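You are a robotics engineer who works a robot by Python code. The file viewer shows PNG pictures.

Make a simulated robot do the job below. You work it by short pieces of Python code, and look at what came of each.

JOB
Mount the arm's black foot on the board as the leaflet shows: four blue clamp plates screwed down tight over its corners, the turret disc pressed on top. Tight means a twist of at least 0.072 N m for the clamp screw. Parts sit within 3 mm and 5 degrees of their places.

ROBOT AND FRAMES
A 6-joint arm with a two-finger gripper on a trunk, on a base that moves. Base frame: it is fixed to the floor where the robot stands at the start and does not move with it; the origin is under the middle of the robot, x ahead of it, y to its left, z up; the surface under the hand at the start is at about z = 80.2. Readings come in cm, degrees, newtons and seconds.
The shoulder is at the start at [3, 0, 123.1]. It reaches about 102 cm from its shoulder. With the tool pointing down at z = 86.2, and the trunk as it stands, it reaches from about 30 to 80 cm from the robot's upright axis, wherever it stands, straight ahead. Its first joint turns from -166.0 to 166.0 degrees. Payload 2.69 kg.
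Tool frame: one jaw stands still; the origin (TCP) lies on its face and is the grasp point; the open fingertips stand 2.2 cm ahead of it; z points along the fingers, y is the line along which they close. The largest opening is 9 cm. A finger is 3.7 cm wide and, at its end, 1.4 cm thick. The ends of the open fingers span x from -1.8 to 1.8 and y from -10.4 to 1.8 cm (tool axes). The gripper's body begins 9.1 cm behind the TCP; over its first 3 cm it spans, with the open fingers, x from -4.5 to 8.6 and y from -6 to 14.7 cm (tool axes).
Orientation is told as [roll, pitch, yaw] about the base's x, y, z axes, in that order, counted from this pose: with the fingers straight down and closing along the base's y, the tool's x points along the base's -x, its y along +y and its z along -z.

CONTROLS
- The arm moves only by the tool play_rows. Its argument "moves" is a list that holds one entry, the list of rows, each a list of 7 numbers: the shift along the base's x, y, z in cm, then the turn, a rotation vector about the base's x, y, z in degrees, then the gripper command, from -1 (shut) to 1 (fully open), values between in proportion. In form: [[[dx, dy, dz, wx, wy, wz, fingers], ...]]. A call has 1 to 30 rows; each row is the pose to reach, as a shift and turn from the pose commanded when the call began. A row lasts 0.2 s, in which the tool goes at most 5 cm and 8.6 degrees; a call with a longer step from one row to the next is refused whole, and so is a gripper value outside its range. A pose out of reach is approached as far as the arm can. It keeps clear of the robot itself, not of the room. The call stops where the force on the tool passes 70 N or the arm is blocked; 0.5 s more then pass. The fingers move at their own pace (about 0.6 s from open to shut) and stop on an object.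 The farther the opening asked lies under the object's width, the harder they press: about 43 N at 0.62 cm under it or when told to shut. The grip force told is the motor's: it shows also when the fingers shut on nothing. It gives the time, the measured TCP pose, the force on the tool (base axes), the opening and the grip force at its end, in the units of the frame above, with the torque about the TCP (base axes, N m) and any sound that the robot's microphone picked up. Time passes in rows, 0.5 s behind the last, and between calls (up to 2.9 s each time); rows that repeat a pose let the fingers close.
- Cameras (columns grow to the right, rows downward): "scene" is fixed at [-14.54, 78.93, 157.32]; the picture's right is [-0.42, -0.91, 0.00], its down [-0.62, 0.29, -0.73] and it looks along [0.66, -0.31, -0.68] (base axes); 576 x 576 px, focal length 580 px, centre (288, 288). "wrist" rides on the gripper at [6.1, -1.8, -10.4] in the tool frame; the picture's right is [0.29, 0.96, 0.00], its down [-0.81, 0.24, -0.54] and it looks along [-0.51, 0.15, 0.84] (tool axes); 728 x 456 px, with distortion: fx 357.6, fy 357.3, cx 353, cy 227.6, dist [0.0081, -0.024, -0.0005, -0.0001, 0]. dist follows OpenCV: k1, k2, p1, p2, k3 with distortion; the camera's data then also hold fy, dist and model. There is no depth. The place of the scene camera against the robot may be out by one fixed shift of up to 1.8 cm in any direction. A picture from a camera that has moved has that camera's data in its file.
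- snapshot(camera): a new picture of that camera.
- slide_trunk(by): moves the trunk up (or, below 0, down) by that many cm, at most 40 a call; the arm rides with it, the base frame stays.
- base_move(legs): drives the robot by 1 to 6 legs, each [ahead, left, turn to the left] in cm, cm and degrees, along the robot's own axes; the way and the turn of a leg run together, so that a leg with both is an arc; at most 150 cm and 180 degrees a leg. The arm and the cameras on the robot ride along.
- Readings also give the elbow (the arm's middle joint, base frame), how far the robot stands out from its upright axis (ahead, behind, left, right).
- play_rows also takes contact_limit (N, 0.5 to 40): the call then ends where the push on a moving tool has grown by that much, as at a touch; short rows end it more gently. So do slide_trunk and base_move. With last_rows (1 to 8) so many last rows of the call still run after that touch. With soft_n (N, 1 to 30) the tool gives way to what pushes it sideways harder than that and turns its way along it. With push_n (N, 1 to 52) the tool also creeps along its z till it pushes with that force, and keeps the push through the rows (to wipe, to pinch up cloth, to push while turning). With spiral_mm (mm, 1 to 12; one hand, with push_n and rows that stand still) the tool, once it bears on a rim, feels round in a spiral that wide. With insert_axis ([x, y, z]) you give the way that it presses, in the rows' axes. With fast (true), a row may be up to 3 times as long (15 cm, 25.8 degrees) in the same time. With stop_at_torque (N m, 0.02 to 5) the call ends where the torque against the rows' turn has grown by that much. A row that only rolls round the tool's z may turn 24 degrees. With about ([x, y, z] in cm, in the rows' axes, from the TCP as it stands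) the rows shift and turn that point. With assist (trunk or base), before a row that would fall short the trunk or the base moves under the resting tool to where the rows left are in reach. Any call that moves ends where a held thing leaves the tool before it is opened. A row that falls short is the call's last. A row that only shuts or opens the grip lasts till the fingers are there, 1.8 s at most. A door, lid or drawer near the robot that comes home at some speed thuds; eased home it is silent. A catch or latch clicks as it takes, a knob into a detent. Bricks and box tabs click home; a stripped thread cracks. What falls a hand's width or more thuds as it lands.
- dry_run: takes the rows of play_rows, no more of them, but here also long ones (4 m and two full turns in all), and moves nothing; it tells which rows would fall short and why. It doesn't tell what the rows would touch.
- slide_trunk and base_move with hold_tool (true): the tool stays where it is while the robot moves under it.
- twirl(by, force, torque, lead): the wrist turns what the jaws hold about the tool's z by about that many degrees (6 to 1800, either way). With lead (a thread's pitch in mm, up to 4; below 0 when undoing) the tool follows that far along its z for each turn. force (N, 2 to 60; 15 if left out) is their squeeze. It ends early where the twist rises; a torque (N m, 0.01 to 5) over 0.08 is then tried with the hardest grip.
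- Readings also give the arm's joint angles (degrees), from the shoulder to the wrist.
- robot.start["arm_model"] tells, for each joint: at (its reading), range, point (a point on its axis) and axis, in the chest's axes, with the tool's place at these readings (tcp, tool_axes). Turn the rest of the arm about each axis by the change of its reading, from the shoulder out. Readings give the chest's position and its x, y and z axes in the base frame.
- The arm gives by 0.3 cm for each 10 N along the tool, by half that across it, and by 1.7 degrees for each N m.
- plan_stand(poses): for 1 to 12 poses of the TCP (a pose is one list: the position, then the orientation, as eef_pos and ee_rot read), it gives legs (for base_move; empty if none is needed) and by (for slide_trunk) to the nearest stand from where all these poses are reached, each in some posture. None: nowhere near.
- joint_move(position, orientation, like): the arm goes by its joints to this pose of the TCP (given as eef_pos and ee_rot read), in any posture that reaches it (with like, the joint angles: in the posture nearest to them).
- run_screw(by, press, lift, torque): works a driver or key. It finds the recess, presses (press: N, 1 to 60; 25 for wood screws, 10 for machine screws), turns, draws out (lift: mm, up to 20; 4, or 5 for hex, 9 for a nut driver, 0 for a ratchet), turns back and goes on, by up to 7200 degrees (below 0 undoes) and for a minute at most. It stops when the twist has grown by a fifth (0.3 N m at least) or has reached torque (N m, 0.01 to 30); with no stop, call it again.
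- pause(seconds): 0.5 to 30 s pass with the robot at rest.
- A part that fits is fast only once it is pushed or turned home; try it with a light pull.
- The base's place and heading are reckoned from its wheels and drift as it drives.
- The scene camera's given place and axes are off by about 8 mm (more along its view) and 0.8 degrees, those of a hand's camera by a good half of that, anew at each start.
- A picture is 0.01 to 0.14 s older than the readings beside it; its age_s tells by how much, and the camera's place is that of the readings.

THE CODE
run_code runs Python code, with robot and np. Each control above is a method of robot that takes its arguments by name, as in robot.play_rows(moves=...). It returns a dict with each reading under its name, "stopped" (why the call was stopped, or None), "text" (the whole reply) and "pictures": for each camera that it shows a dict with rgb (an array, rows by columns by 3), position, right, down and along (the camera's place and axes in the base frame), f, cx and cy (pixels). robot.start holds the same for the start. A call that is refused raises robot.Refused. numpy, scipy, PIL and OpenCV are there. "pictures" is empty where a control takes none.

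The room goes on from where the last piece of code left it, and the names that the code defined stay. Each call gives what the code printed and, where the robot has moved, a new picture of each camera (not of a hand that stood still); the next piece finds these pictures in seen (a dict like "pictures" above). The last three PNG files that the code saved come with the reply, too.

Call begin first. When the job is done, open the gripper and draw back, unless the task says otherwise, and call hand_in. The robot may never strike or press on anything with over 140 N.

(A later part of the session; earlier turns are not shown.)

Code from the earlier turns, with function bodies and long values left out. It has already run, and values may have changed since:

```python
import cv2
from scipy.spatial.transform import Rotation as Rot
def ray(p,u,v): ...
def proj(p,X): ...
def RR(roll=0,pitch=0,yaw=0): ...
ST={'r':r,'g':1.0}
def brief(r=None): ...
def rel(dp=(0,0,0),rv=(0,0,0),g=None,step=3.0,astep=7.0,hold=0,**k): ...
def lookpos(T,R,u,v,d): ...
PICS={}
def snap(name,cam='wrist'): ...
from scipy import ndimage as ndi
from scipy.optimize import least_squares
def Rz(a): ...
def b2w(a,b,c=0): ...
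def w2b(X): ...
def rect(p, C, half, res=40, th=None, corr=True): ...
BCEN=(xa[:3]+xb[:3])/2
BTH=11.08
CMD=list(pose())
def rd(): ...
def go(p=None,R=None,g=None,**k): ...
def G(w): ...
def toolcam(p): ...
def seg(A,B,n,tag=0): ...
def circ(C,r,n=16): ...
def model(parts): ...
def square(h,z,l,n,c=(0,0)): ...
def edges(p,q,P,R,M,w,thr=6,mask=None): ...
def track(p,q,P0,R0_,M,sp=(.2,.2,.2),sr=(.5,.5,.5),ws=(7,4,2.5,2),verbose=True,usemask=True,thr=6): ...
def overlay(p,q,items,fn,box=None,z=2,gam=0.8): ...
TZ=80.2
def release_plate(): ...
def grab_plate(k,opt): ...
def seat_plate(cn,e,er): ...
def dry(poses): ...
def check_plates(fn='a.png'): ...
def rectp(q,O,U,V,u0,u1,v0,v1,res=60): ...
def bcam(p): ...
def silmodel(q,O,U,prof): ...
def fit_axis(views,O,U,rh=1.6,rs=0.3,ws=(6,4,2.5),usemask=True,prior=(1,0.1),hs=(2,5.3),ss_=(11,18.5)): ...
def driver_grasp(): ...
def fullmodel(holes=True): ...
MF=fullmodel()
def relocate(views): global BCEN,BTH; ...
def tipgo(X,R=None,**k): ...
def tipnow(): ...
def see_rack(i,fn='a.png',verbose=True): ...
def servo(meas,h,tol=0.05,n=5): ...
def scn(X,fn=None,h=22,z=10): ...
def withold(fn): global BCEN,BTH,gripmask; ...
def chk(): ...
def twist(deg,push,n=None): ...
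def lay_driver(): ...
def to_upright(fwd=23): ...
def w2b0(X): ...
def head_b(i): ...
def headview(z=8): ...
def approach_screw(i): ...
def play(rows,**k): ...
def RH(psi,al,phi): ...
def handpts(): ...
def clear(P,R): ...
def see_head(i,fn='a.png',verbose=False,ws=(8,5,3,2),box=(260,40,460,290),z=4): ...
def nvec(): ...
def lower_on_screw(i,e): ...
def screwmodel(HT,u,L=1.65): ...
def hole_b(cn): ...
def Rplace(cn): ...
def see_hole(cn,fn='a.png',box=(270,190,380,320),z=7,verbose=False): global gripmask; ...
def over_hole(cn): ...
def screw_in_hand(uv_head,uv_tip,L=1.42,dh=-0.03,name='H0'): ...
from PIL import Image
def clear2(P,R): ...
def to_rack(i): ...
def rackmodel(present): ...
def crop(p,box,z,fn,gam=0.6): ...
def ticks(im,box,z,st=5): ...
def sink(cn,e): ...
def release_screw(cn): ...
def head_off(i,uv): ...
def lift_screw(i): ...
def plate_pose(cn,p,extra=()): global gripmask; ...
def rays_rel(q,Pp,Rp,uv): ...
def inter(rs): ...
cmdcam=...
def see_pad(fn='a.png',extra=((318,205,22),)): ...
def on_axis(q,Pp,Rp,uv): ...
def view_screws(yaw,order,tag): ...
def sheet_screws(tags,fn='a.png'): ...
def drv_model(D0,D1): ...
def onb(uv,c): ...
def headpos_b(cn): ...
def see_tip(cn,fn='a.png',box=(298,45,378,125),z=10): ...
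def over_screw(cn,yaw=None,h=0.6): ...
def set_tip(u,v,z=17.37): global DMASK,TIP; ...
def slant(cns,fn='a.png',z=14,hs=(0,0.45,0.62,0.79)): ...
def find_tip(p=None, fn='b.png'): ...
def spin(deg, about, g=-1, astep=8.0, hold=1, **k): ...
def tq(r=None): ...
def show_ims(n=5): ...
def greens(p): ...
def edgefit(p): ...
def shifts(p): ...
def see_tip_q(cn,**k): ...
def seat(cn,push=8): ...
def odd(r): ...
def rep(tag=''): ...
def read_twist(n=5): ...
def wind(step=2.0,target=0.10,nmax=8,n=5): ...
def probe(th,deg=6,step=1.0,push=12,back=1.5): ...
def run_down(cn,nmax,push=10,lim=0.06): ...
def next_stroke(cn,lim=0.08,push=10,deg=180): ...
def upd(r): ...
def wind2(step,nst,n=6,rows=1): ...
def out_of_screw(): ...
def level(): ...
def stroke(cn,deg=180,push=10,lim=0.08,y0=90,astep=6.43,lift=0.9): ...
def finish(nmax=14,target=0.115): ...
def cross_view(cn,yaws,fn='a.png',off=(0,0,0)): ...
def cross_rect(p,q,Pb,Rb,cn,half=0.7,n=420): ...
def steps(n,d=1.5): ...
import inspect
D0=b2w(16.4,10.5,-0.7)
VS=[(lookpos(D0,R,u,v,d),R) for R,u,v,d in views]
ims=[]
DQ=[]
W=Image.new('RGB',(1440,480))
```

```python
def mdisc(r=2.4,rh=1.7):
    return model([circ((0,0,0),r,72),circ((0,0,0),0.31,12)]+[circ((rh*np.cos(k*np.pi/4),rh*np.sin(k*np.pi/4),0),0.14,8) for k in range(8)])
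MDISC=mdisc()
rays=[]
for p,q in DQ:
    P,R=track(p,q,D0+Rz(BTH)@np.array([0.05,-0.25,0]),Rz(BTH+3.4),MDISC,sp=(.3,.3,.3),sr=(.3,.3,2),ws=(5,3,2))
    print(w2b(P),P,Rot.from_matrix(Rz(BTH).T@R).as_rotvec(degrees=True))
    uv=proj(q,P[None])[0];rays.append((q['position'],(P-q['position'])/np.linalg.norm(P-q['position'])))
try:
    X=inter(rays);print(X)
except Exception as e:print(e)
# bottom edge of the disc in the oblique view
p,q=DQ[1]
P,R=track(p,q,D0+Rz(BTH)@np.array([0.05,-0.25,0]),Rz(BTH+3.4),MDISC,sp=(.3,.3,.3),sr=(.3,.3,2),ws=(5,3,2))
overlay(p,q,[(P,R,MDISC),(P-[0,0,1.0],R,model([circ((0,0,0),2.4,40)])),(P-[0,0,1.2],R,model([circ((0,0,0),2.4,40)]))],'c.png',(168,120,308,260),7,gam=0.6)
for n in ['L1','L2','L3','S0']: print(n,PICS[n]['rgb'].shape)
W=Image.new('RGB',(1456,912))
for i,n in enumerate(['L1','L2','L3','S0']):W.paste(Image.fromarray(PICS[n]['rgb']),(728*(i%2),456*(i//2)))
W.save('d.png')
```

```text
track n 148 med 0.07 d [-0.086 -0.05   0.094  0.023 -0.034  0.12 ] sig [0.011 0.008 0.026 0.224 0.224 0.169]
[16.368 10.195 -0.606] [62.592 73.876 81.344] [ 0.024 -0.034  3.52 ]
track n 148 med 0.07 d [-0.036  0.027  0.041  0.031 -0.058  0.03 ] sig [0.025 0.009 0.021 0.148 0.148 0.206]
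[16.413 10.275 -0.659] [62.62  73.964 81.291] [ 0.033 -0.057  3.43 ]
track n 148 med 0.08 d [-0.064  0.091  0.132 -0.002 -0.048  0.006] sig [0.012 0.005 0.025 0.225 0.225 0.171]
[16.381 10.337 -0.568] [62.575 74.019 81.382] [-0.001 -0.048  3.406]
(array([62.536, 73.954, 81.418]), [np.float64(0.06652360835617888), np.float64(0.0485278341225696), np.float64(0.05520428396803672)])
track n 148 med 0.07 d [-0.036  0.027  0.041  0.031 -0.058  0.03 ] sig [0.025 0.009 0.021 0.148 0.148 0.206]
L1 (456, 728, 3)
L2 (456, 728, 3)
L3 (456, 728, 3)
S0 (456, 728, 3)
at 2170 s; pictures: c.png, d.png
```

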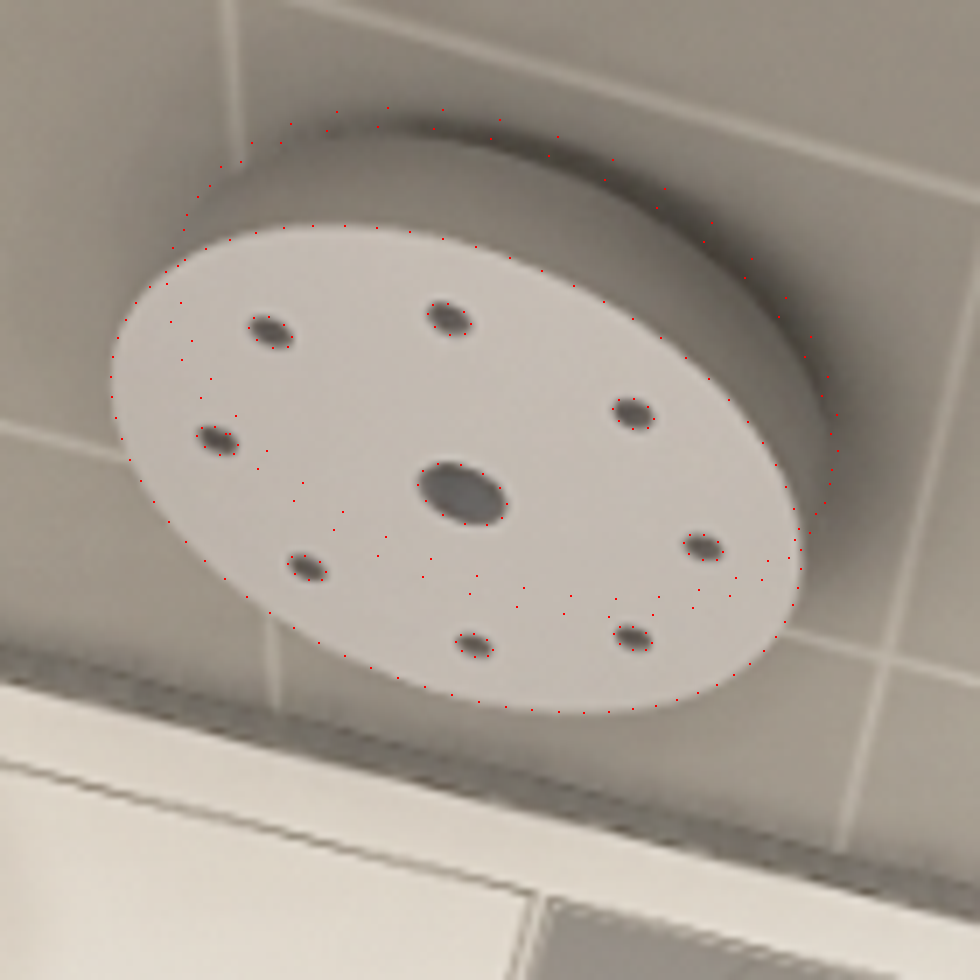

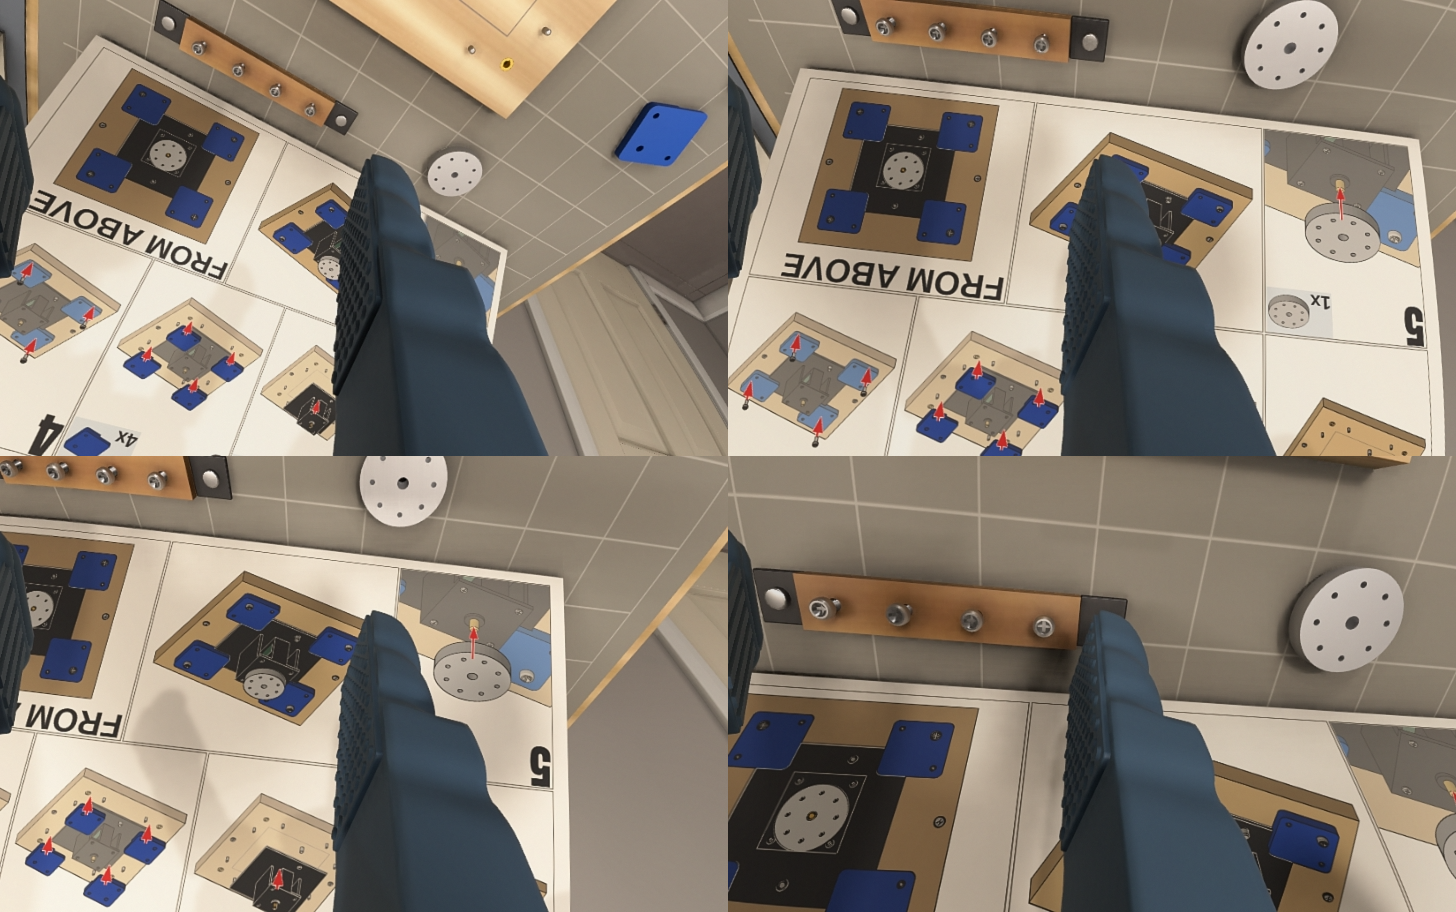

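```python
p=PICS['L2']
src=np.float32([[114,88],[271,106],[243,260],[70,244]]);dst=np.float32([[900,900],[100,900],[100,100],[900,100]])
H=cv2.getPerspectiveTransform(src,dst)
A=cv2.warpPerspective(p['rgb'],H,(1000,1000),flags=cv2.INTER_CUBIC)
p=PICS['S0']
Image.fromarray(((A/255.)**0.7*255).astype('uint8')).save('c.png')
crop(p,(20,280,150,420),7,'d.png',0.6)
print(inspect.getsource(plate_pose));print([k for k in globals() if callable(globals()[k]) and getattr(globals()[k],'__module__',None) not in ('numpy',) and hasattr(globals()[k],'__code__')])
```

```text
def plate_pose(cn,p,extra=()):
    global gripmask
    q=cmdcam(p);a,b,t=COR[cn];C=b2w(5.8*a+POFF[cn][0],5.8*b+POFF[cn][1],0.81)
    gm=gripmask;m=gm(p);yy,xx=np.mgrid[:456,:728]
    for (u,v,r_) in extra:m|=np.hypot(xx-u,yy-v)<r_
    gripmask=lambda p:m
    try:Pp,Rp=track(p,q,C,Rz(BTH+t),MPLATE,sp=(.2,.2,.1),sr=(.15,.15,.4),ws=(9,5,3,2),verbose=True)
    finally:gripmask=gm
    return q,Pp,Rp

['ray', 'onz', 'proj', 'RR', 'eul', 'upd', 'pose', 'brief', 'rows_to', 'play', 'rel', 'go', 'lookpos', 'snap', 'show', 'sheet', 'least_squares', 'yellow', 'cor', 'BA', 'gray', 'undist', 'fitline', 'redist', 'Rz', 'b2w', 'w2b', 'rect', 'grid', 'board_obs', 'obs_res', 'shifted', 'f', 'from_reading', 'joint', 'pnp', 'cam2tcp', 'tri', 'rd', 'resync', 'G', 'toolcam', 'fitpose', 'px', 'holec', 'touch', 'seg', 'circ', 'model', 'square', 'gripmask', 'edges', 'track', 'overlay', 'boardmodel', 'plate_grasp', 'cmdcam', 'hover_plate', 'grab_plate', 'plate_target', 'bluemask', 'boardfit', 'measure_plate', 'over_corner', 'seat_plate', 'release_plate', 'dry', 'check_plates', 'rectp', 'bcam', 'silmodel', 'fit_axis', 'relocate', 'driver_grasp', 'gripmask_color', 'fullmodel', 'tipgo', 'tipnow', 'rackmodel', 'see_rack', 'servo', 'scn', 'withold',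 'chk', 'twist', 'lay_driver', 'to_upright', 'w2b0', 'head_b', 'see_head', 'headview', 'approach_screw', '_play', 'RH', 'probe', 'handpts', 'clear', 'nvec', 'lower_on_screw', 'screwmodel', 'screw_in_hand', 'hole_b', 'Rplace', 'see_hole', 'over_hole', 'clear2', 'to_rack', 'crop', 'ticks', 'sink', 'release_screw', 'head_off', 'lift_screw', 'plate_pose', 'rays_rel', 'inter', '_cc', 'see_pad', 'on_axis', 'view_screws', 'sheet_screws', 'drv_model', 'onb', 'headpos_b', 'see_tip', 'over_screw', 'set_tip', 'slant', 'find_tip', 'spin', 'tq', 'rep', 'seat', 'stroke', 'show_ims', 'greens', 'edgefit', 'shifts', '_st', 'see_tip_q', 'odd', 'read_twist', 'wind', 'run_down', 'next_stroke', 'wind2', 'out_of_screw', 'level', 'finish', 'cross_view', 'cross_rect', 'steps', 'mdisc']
at 2170 s; pictures: c.png, d.png
```

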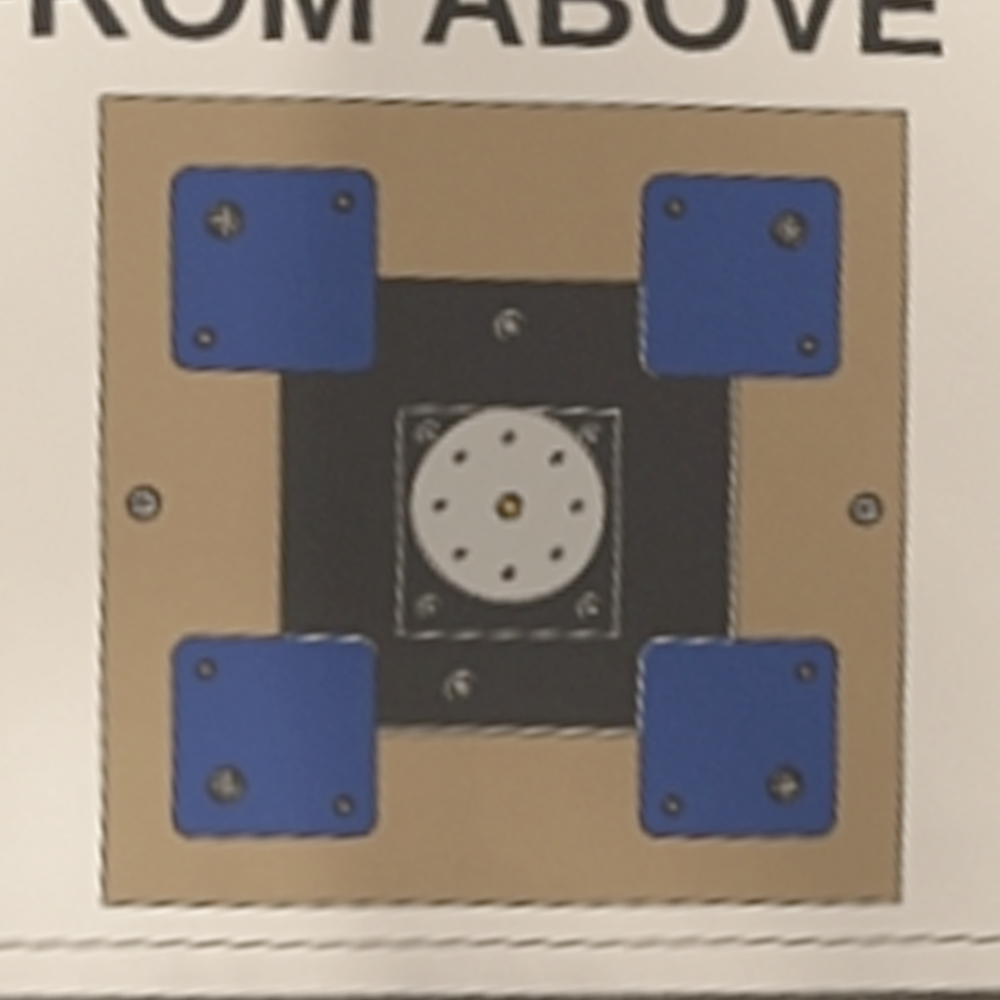

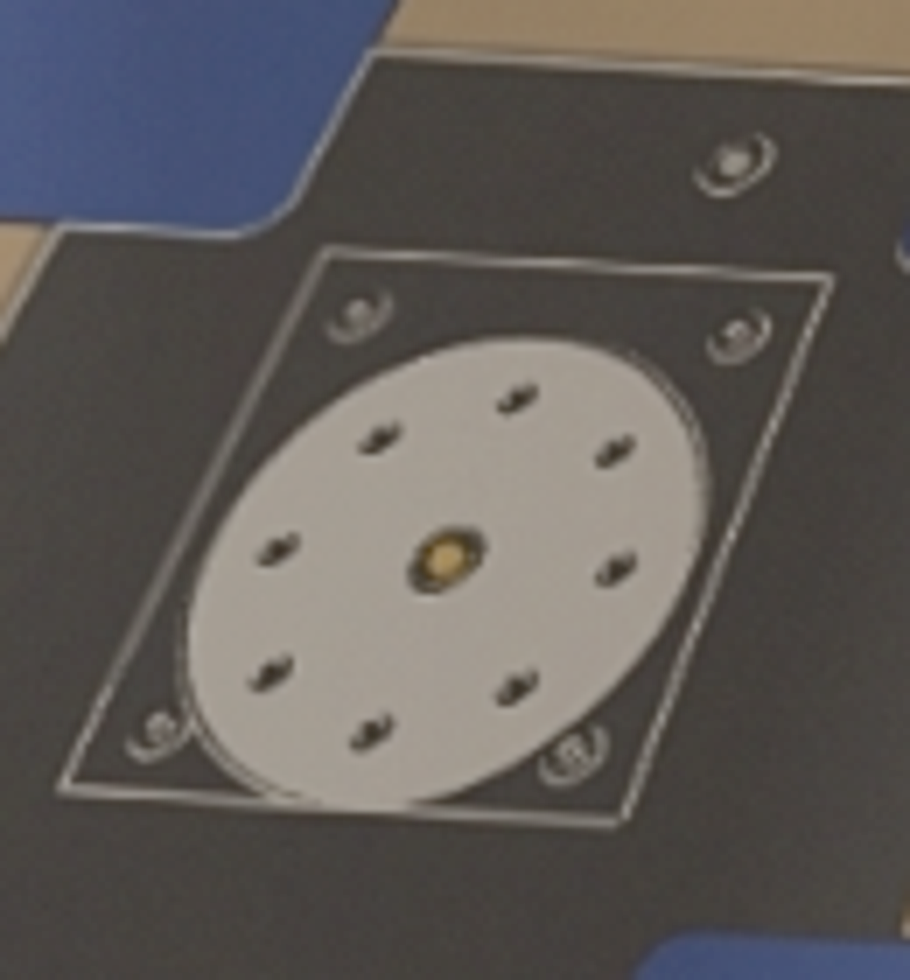

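```python
p0=CMD[0].copy();p0[2]=97;go(p0,step=2.5)
S0=b2w(0,0,5.0)
views=[(RR(6.5,0,BTH),255,150,19),(RR(0,-20,BTH),245,200,20),(RR(0,0,BTH+70),245,150,20)]
VS=[(lookpos(S0,R,u,v,d),R) for R,u,v,d in views]
for v in VS: print(v[0],clear(*v))
dry(VS)
```

```text
[46.546 63.973 94.262] leaflet 25.4 tower 8.4 board+plates 13.0 disc 21.0 driver 18.0 mat 15.5
[41.704 63.808 91.637] leaflet 29.4 tower 7.1 board+plates 10.1 disc 23.7 driver 17.0 mat 12.6
[43.216 59.379 94.559] leaflet 27.2 tower 9.2 board+plates 13.8 disc 22.6 driver 16.7 mat 16.3
would fall short: row 3 (row 3: the arm can't take that pose from this posture; short by 3.2 cm and 41.0 degrees; another posture of the arm reaches the last pose; with assist the robot looks for a place from which the rows are in reach)
at 2171 s; pictures: scene, wrist
```

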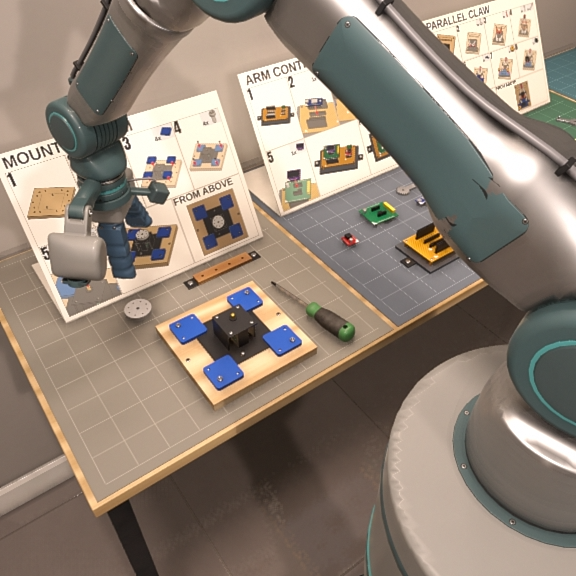

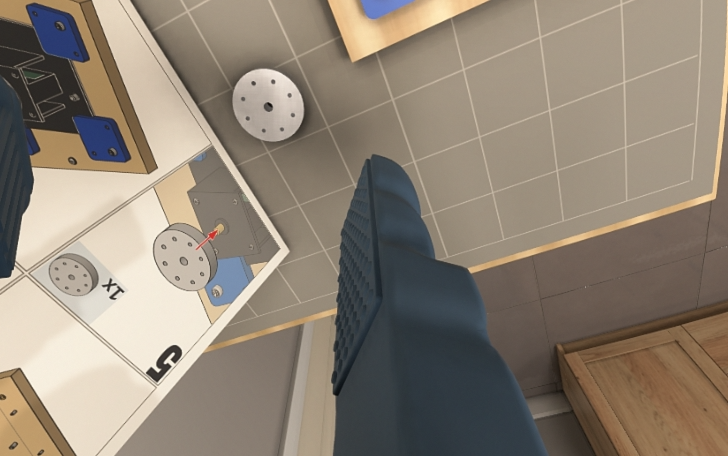

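```python
R=RR(0,0,BTH-60);VS[2]=(lookpos(S0,R,245,150,20),R)
dry(VS);print(ST['r']['joint angles'])
```

```text
would fall short: row 3 (row 3: joint 4 at its end (1 is at the shoulder); short by 3.4 cm and 21.0 degrees; another posture of the arm reaches the last pose; with assist the robot looks for a place from which the rows are in reach)
[-17.2, 51.3, 0.0, 84.9, 0.2, 43.3, -33.6]
at 2171 s; pictures: scene, wrist
```

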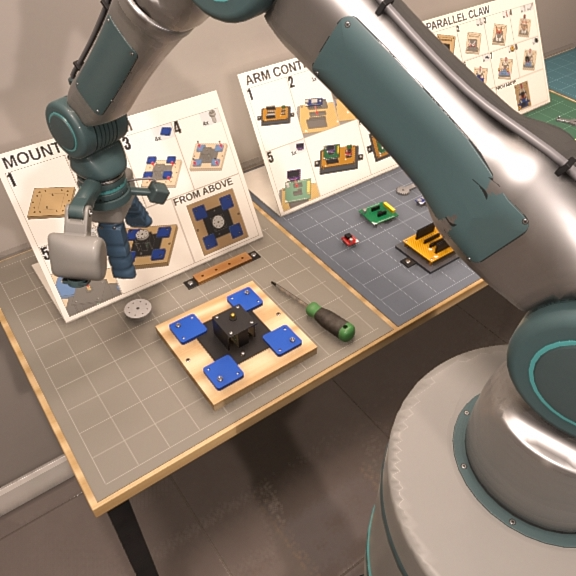

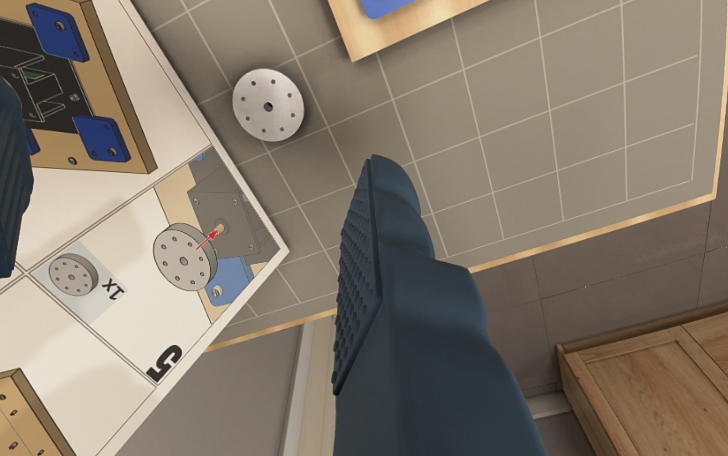

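```python
views=[(RR(6.5,0,BTH),255,150,19),(RR(0,0,BTH+70),245,150,20),(RR(0,0,BTH),245,260,20)]
VS=[(lookpos(S0,R,u,v,d),R) for R,u,v,d in views]
for v in VS: print(v[0],clear(*v))
dry(VS)
dry([VS[0],(lookpos(S0,RR(0,0,BTH-60),245,150,20),RR(0,0,BTH-60))])
```

```text
[46.546 63.973 94.262] leaflet 25.4 tower 8.4 board+plates 13.0 disc 21.0 driver 18.0 mat 15.5
[43.216 59.379 94.559] leaflet 27.2 tower 9.2 board+plates 13.8 disc 22.6 driver 16.7 mat 16.3
[41.278 62.915 91.724] leaflet 29.0 tower 6.6 board+plates 11.0 disc 23.1 driver 16.8 mat 13.5
every row is in reach
every row is in reach
at 2171 s; pictures: scene, wrist
```

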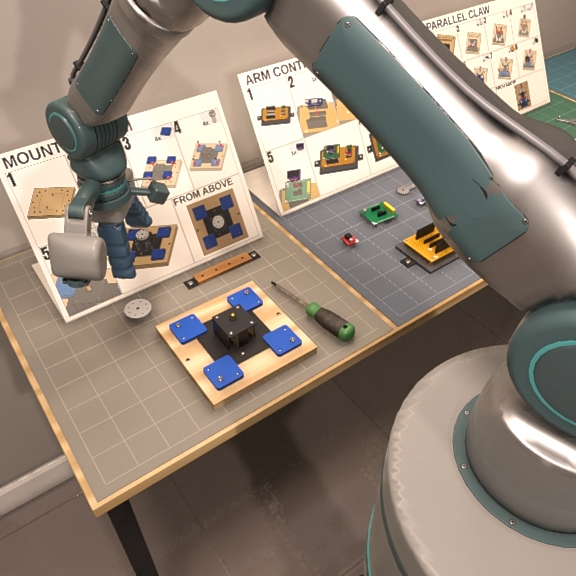

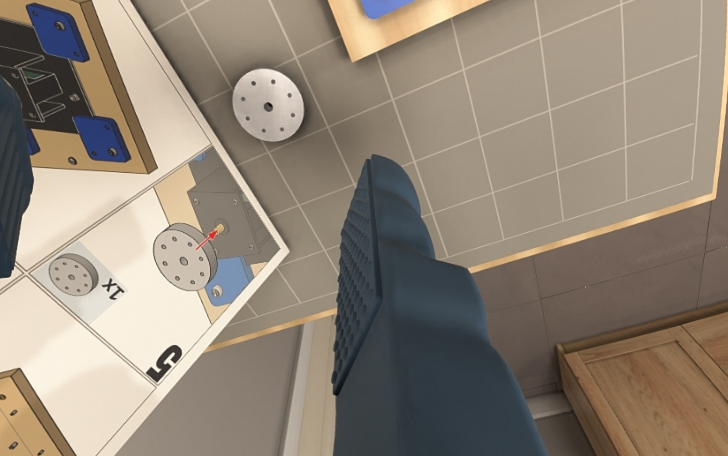

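```python
VS.append((lookpos(S0,RR(0,0,BTH-60),245,150,20),RR(0,0,BTH-60)))
go(VS[0][0]+[0,0,3],VS[0][1])
TQ=[]
for i,(P,R) in enumerate(VS):
    if i==3: go(CMD[0]+[0,0,3])
    go(P,R,step=2,hold=1);p=snap('T%d'%i);q=cmdcam(p)
    Pb,Rb=track(p,q,BCEN,Rz(BTH),MF,sp=(.2,.2,.15),sr=(.15,.15,.3),ws=(6,3,2))
    TQ.append((p,q,Pb,Rb))
W=Image.new('RGB',(1400,1400))
for i,(p,q,Pb,Rb) in enumerate(TQ):
    u,v=proj(q,(Pb+Rb@[0,0,5])[None])[0];box=(int(u)-25,int(v)-25,int(u)+25,int(v)+25)
    M=model([circ((0,0,4.5),.65,16),circ((0,0,5.35),.3,10)])
    W.paste(overlay(p,q,[(Pb,Rb,M)],None,box,14,gam=0.6),(700*(i%2),700*(i//2)))
W.save('c.png')
```

```text
track n 251 med 0.36 d [ 0.066  0.004 -0.056  0.243  0.151  0.073] sig [0.005 0.005 0.011 0.075 0.065 0.035]
track n 234 med 0.28 d [ 0.055  0.037 -0.054 -0.018  0.177  0.133] sig [0.005 0.005 0.012 0.061 0.074 0.032]
track n 313 med 0.35 d [0.043 0.001 0.045 0.177 0.096 0.077] sig [0.005 0.005 0.009 0.056 0.044 0.029]
track n 273 med 0.38 d [ 0.005 -0.098 -0.067 -0.099  0.041 -0.006] sig [0.005 0.005 0.011 0.076 0.073 0.033]
at 2183 s; pictures: scene, wrist, c.png
```

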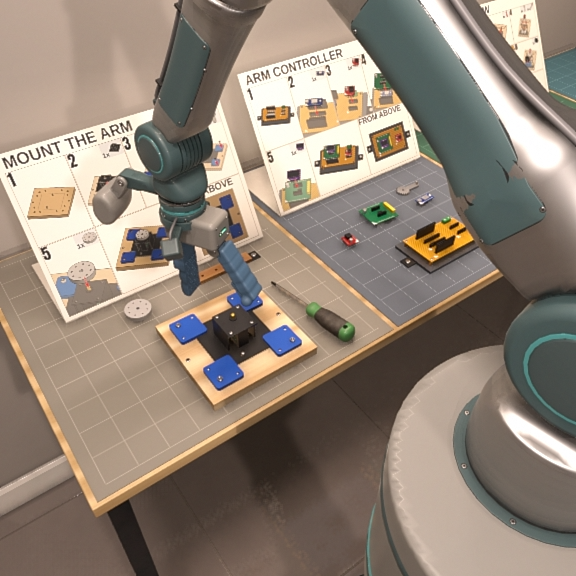

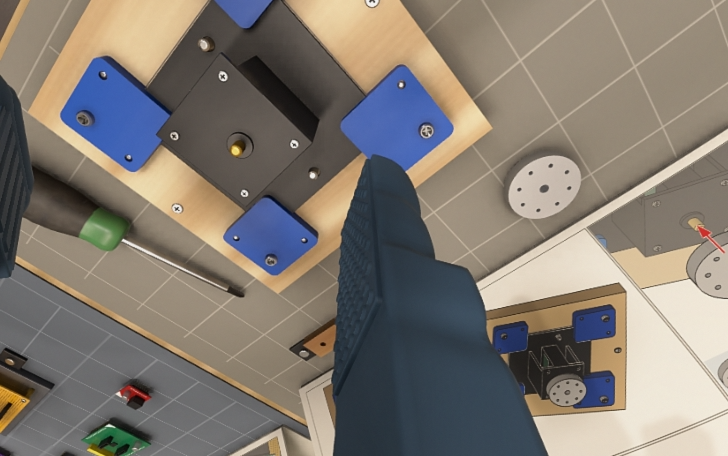

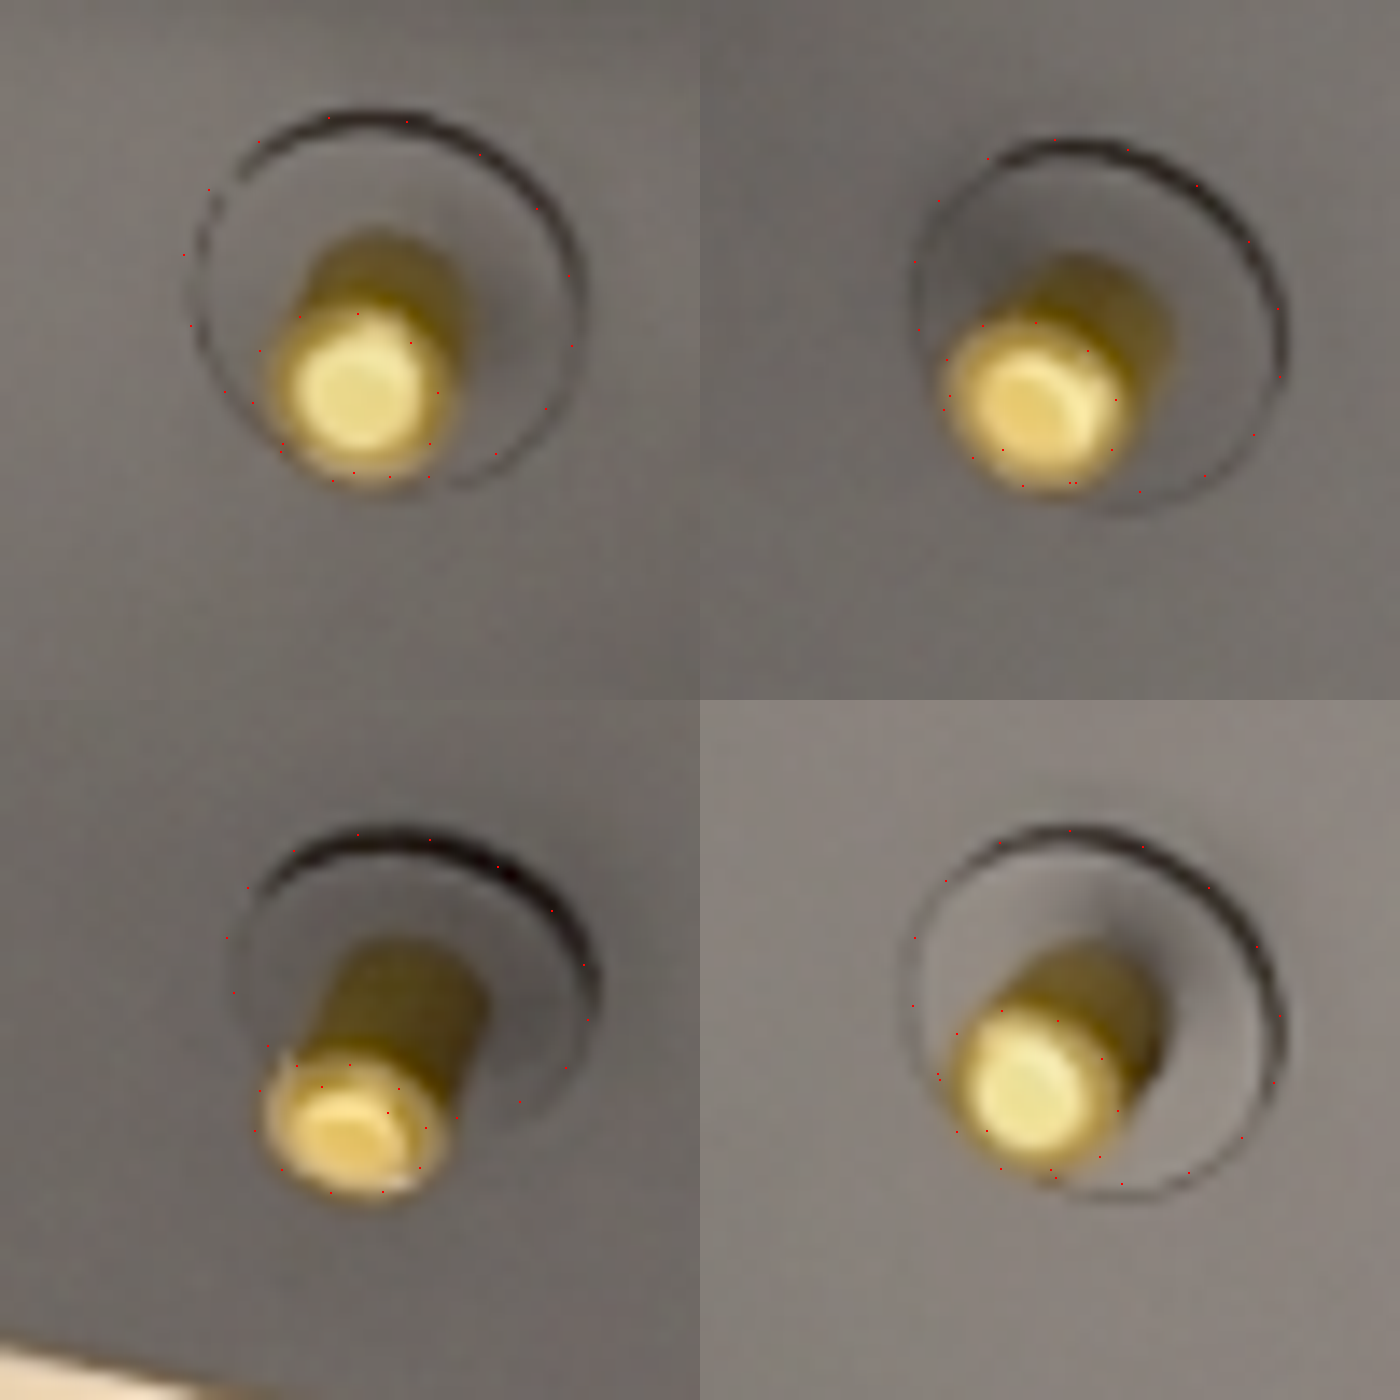

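```python
def raysb(q,Pb,Rb,uv):
    d=np.array(ray(q,*uv)) if True else None
    return d
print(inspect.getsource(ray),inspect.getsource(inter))
tips=[(360,392),(1037-700,405),(355,1132-700),(1032-700,1090-700)]
rs=[]
for (p,q,Pb,Rb),t in zip(TQ,tips):
    u,v=proj(q,(Pb+Rb@[0,0,5])[None])[0];box=(int(u)-25,int(v)-25)
    uv=(box[0]+t[0]/14-.5,box[1]+t[1]/14-.5)
    rs.append((q,Pb,Rb,uv))
def trib(rs,x0):
    S=least_squares(lambda x:np.concatenate([proj(q,(Pb+Rb@x)[None])[0]-uv for q,Pb,Rb,uv in rs]),x0);return S.x,abs(S.fun).max()
print('tip',trib(rs,[0,0,5.3]))
TS=[]
for a0,b0 in [(-2.45,1.95),(-2.45,-1.95),(1.7,1.95),(1.7,-1.95)]:
    rs=[]
    for p,q,Pb,Rb in TQ:
        u,v=proj(q,(Pb+Rb@[a0,b0,4.5])[None])[0]
        g=ndi.gaussian_filter(p['rgb'].astype(float).mean(2),1.0);x0,y0=int(u)-10,int(v)-10;w=g[y0:y0+21,x0:x0+21]
        m=ndi.binary_fill_holes(w>np.median(w)+0.3*(w.max()-np.median(w)));L,n=ndi.label(m)
        k=np.argmin([np.hypot(*(np.array(ndi.center_of_mass(L==j))-10)) for j in range(1,n+1)])+1
        cy,cx=ndi.center_of_mass(L==k);rs.append((q,Pb,Rb,(x0+cx,y0+cy)))
    x,e=trib(rs,[a0,b0,4.5]);print(x,e);TS.append(x)
p,q,Pb,Rb=TQ[0]
MT=model([seg((-3.2,-2.7,4.5),(-3.2,2.7,4.5)) if False else circ(x,0.24,8) for x in TS])
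overlay(p,q,[(Pb,Rb,MT),(Pb,Rb,MF)],'c.png',(150,30,380,260),5)
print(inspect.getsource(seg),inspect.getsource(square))
```

```text
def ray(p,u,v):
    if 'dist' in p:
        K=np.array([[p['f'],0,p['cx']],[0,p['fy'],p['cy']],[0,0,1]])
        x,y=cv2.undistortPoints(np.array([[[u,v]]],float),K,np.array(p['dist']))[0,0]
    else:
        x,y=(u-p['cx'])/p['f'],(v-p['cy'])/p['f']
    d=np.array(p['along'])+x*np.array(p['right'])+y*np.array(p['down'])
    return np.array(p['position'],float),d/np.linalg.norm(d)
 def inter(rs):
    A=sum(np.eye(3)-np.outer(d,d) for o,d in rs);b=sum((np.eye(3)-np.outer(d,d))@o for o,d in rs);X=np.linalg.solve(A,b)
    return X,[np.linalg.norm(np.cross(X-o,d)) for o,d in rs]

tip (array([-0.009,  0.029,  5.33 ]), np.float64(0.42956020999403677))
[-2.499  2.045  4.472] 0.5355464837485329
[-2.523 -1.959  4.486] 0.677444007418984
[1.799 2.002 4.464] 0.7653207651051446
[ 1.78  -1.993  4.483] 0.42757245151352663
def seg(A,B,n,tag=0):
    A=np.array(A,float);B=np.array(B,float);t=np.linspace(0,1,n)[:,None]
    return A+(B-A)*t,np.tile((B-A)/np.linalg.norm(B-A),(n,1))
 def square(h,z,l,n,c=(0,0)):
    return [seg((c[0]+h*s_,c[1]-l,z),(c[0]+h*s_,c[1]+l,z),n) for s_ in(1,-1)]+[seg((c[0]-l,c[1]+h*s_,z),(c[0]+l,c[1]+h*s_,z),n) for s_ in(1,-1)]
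at 2183 s; pictures: c.png
```

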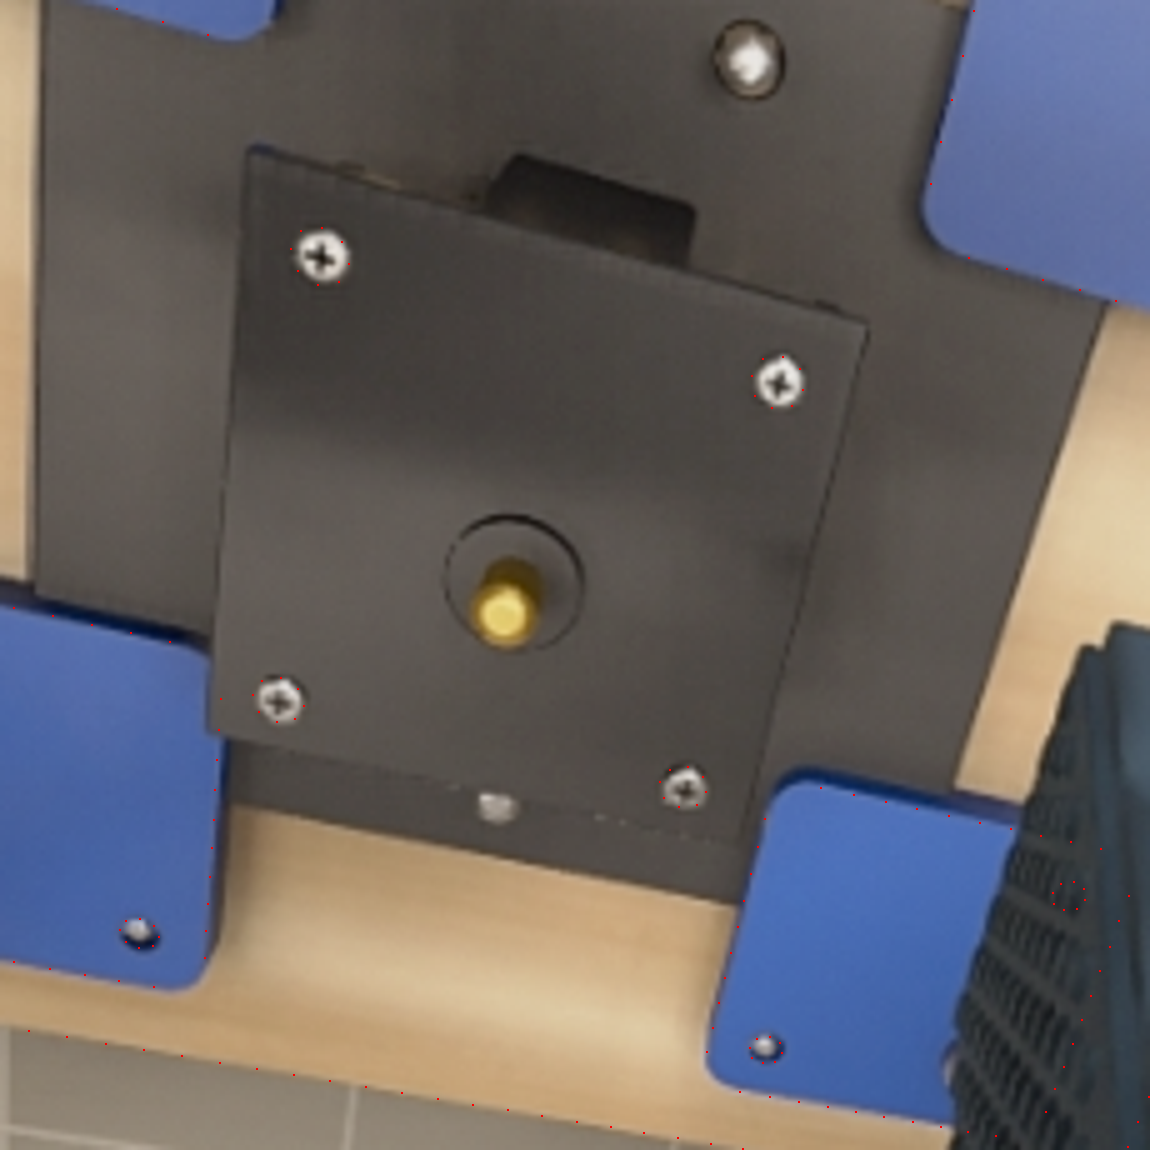

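```python
DP=[np.array([62.6,73.95,81.3]),BTH+3.45]
def disc_grasp(c,psi,roll=6.5,cl=0.15):
    R=RR(roll,0,psi);ydir=Rz(psi)@np.array([0,1.,0])
    E=np.array([c[0],c[1],0])+ydir*(2.4+cl)
    P=E-R@np.array([0,0,1.6]);P[2]=TZ+2.5
    return P,R
P,R=disc_grasp(*DP);print(P,clear(P,R))
p0=CMD[0].copy();p0[2]=97;go(p0,step=2.5)
dry([(P+[0,0,14],R),(P+[0,0,2],R),(P,R)])
go(P+[0,0,14],R,step=2.5,astep=6)
go(P+[0,0,6],R,g=G(6.2),step=2)
go(P+[0,0,2.2],R,step=1,hold=1,contact_limit=4);brief()
def see_disc(fn='c.png'):
    p=snap('h');q=cmdcam(p)
    Pp,Rp=track(p,q,DP[0],Rz(DP[1]),MDISC,sp=(.3,.3,.1),sr=(.15,.15,2),ws=(7,4,2.5,2))
    DP[0]=Pp;DP[1]=np.degrees(np.arctan2(Rp[1,0],Rp[0,0]));print(DP)
    overlay(p,q,[(Pp,Rp,MDISC)],fn,(100,30,420,300),3)
see_disc()
```

```text
[61.969 76.233 82.7  ] leaflet 4.1 tower 12.3 board+plates 4.9 disc 2.6 driver 24.5 mat 4.0
every row is in reach
t 2189.0 pos [61.92, 76.27, 84.96] rot [6.6, -0.2, 15.6] F [-0.1, -0.5, 0.4] T [-0.03, 0.03, 0.0] w 6.24 gf 0.0 stop None []
track n 148 med 0.06 d [ 0.011 -0.04   0.029  0.001  0.005  0.017] sig [0.005 0.002 0.012 0.13  0.13  0.116]
[array([62.621, 73.914, 81.329]), np.float64(15.461999075677825)]
at 2189 s; pictures: scene, wrist, c.png
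```

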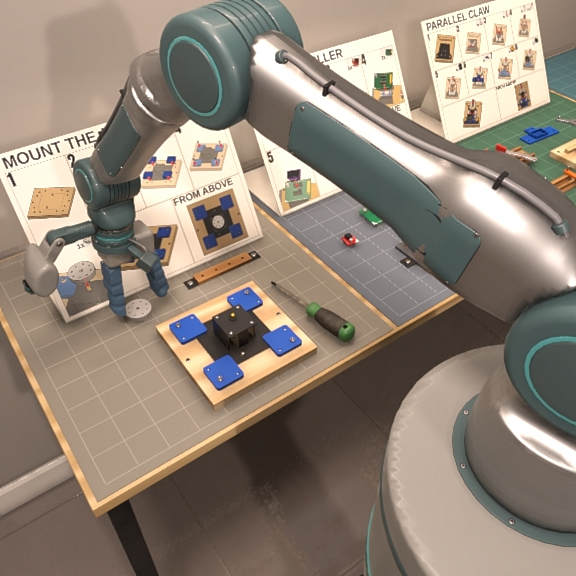

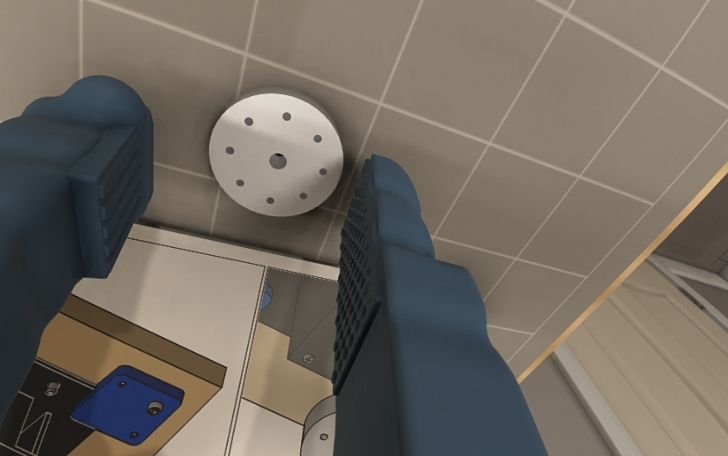

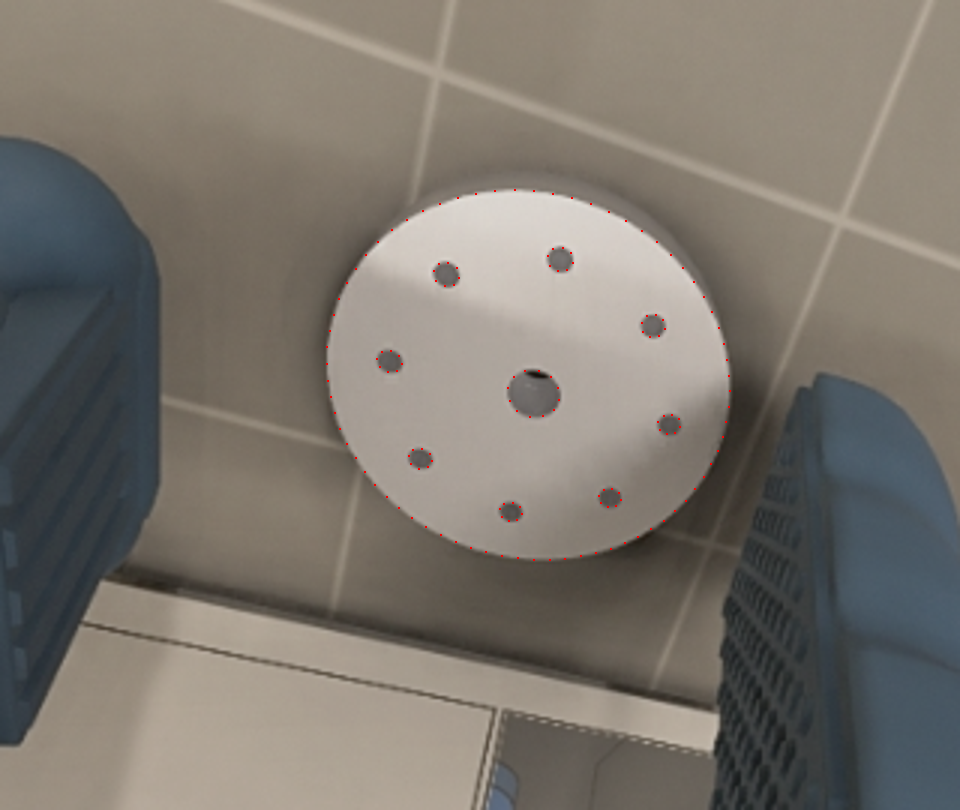

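```python
P,R=disc_grasp(*DP)
go(P+[0,0,1.1],R,g=G(5.7),step=0.6,hold=1)
r=go(P-[0,0,0.4],R,step=0.15,contact_limit=2.5);brief()
print(P)
p=snap('g');T=toolcam(p)
Pr,Rr=track(p,T,R.T@(DP[0]-rd()[0]),R.T@Rz(DP[1]),MDISC,sp=(.3,.3,.3),sr=(1,1,2),ws=(7,4,2.5,2));print(Pr)
overlay(p,T,[(Pr,Rr,MDISC)],'c.png',(100,30,420,300),3)
```

```text
STOP stopped in row 10: the force on the tool changed by as much as was asked; the commanded pose now lies on the row's line, as far along as the tool got
t 2192.5 pos [62.07, 76.31, 82.61] rot [6.5, -0.1, 15.6] F [-0.4, 0.1, -0.6] T [-0.01, 0.01, 0.05] w 5.64 gf 0.1 stop stopped in row 10: the force on the tool changed by as much as was asked; the commanded pose now lies on the row's line, as far along as the tool got []
[61.99  76.197 82.7  ]
track n 148 med 0.07 d [ 0.085  0.126  0.02  -0.012  0.062 -0.037] sig [0.006 0.002 0.011 0.189 0.19  0.109]
[ 0.023 -2.458  0.989]
at 2192 s; pictures: scene, wrist, c.png
```

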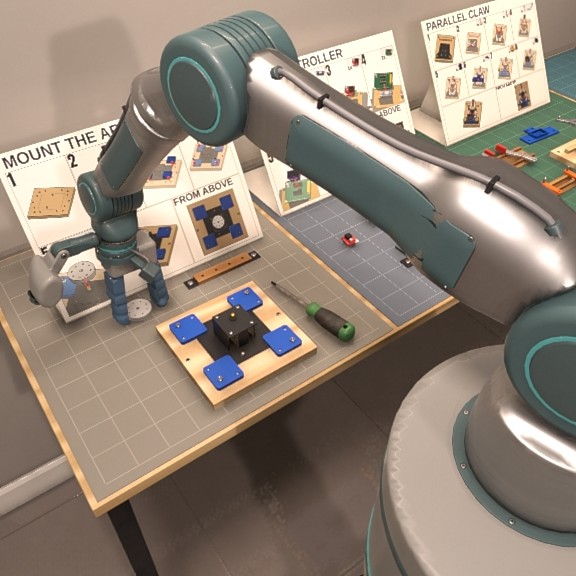

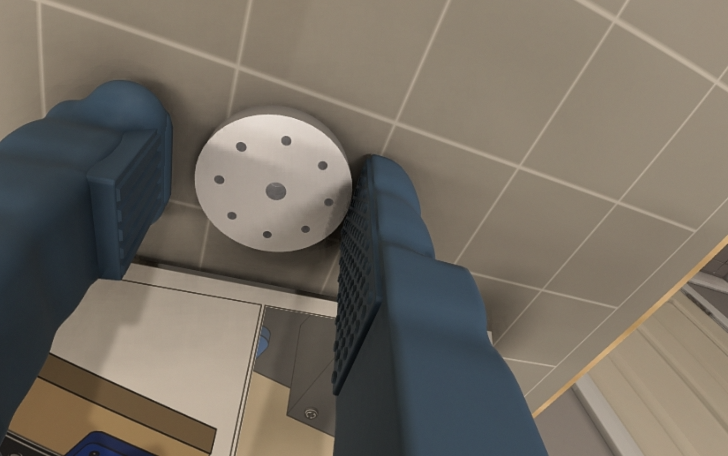

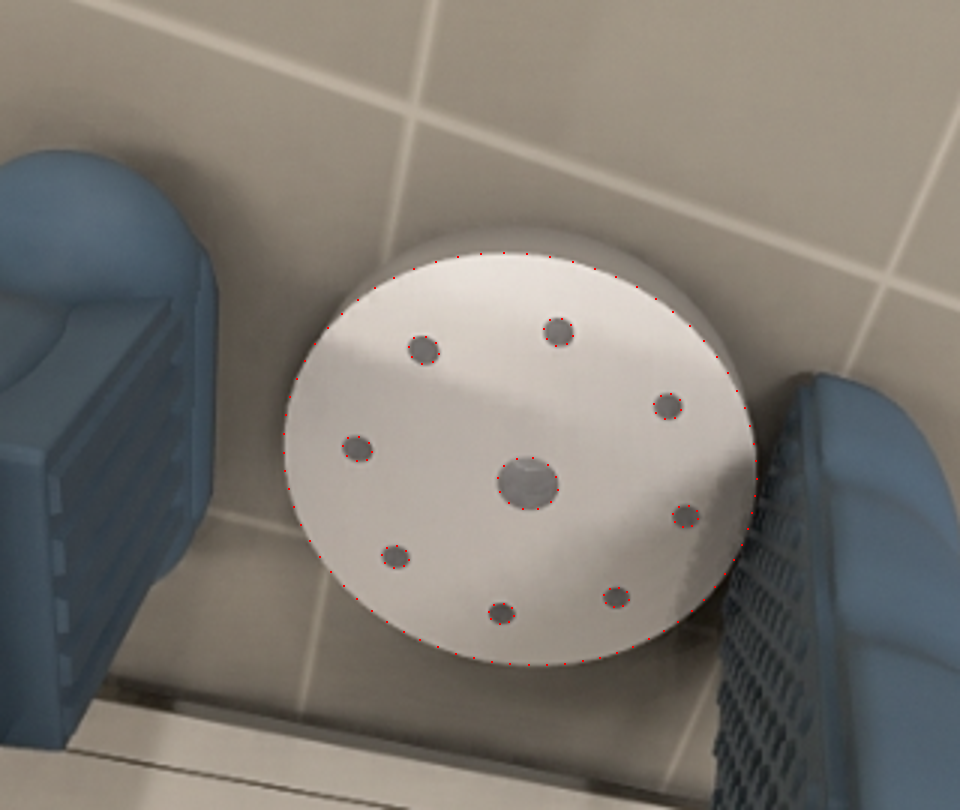

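```python
def grab_disc():
    y=CMD[1][:,1].copy();y[2]=0
    rel(-y*0.1,g=G(5.2),hold=2);brief()
    r=rel(g=G(4.65),hold=2);brief()
    if r['wrist_force'][2]>6: print('riding up');return False
    r=rel(g=G(4.2),hold=2);brief()
    if r['grip_force']<15: print('no grip');return False
    rel([0,0,1.5],step=0.5,hold=1);brief()
    return True
ok=grab_disc()
def disc_in_hand(P0,R0,fn='c.png',ws=(10,6,4,2.5,2)):
    p=snap('held');T=toolcam(p)
    Pr,Rr=track(p,T,P0,R0,MDISC,sp=(.3,.3,.3),sr=(5,5,3),ws=ws)
    overlay(p,T,[(Pr,Rr,MDISC)],fn,(100,30,420,300),3)
    ST['rel']=(Pr,Rr);print('in hand',Pr,Rot.from_matrix(rd()[1]@Rr).as_euler('xyz',degrees=True))
disc_in_hand(Pr,Rr)
```

```text
t 2193.1 pos [62.04, 76.14, 82.67] rot [6.3, 0.0, 15.3] F [-0.3, 0.8, -0.1] T [0.02, 0.01, 0.0] w 5.22 gf 0.1 stop None [('mean force', [0.53, -1.01, 0.96])]
t 2194.5 pos [62.02, 76.12, 82.64] rot [6.5, -0.2, 15.2] F [-1.2, 0.7, 0.5] T [-0.08, 0.0, -0.03] w 4.74 gf 5.3 stop None [('mean force', [-0.34, 0.13, 0.47])]
t 2195.7 pos [62.09, 76.1, 82.62] rot [6.3, 0.0, 15.2] F [1.3, -0.7, 0.6] T [-0.07, -0.02, 0.02] w 4.69 gf 31.5 stop None [('mean force', [-0.09, 0.06, 1.47])]
t 2196.7 pos [61.93, 76.15, 84.11] rot [6.4, 0.0, 15.1] F [0.2, 0.4, -0.1] T [-0.01, -0.02, 0.02] w 4.69 gf 31.0 stop None []
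track n 135 med 0.08 d [-0.019  0.149  0.048  1.04  -0.137  0.505] sig [0.007 0.002 0.015 0.212 0.225 0.112]
in hand [ 0.042 -2.304  0.958] [ 0.927 -0.079 15.567]
at 2197 s; pictures: scene, wrist, c.png
```

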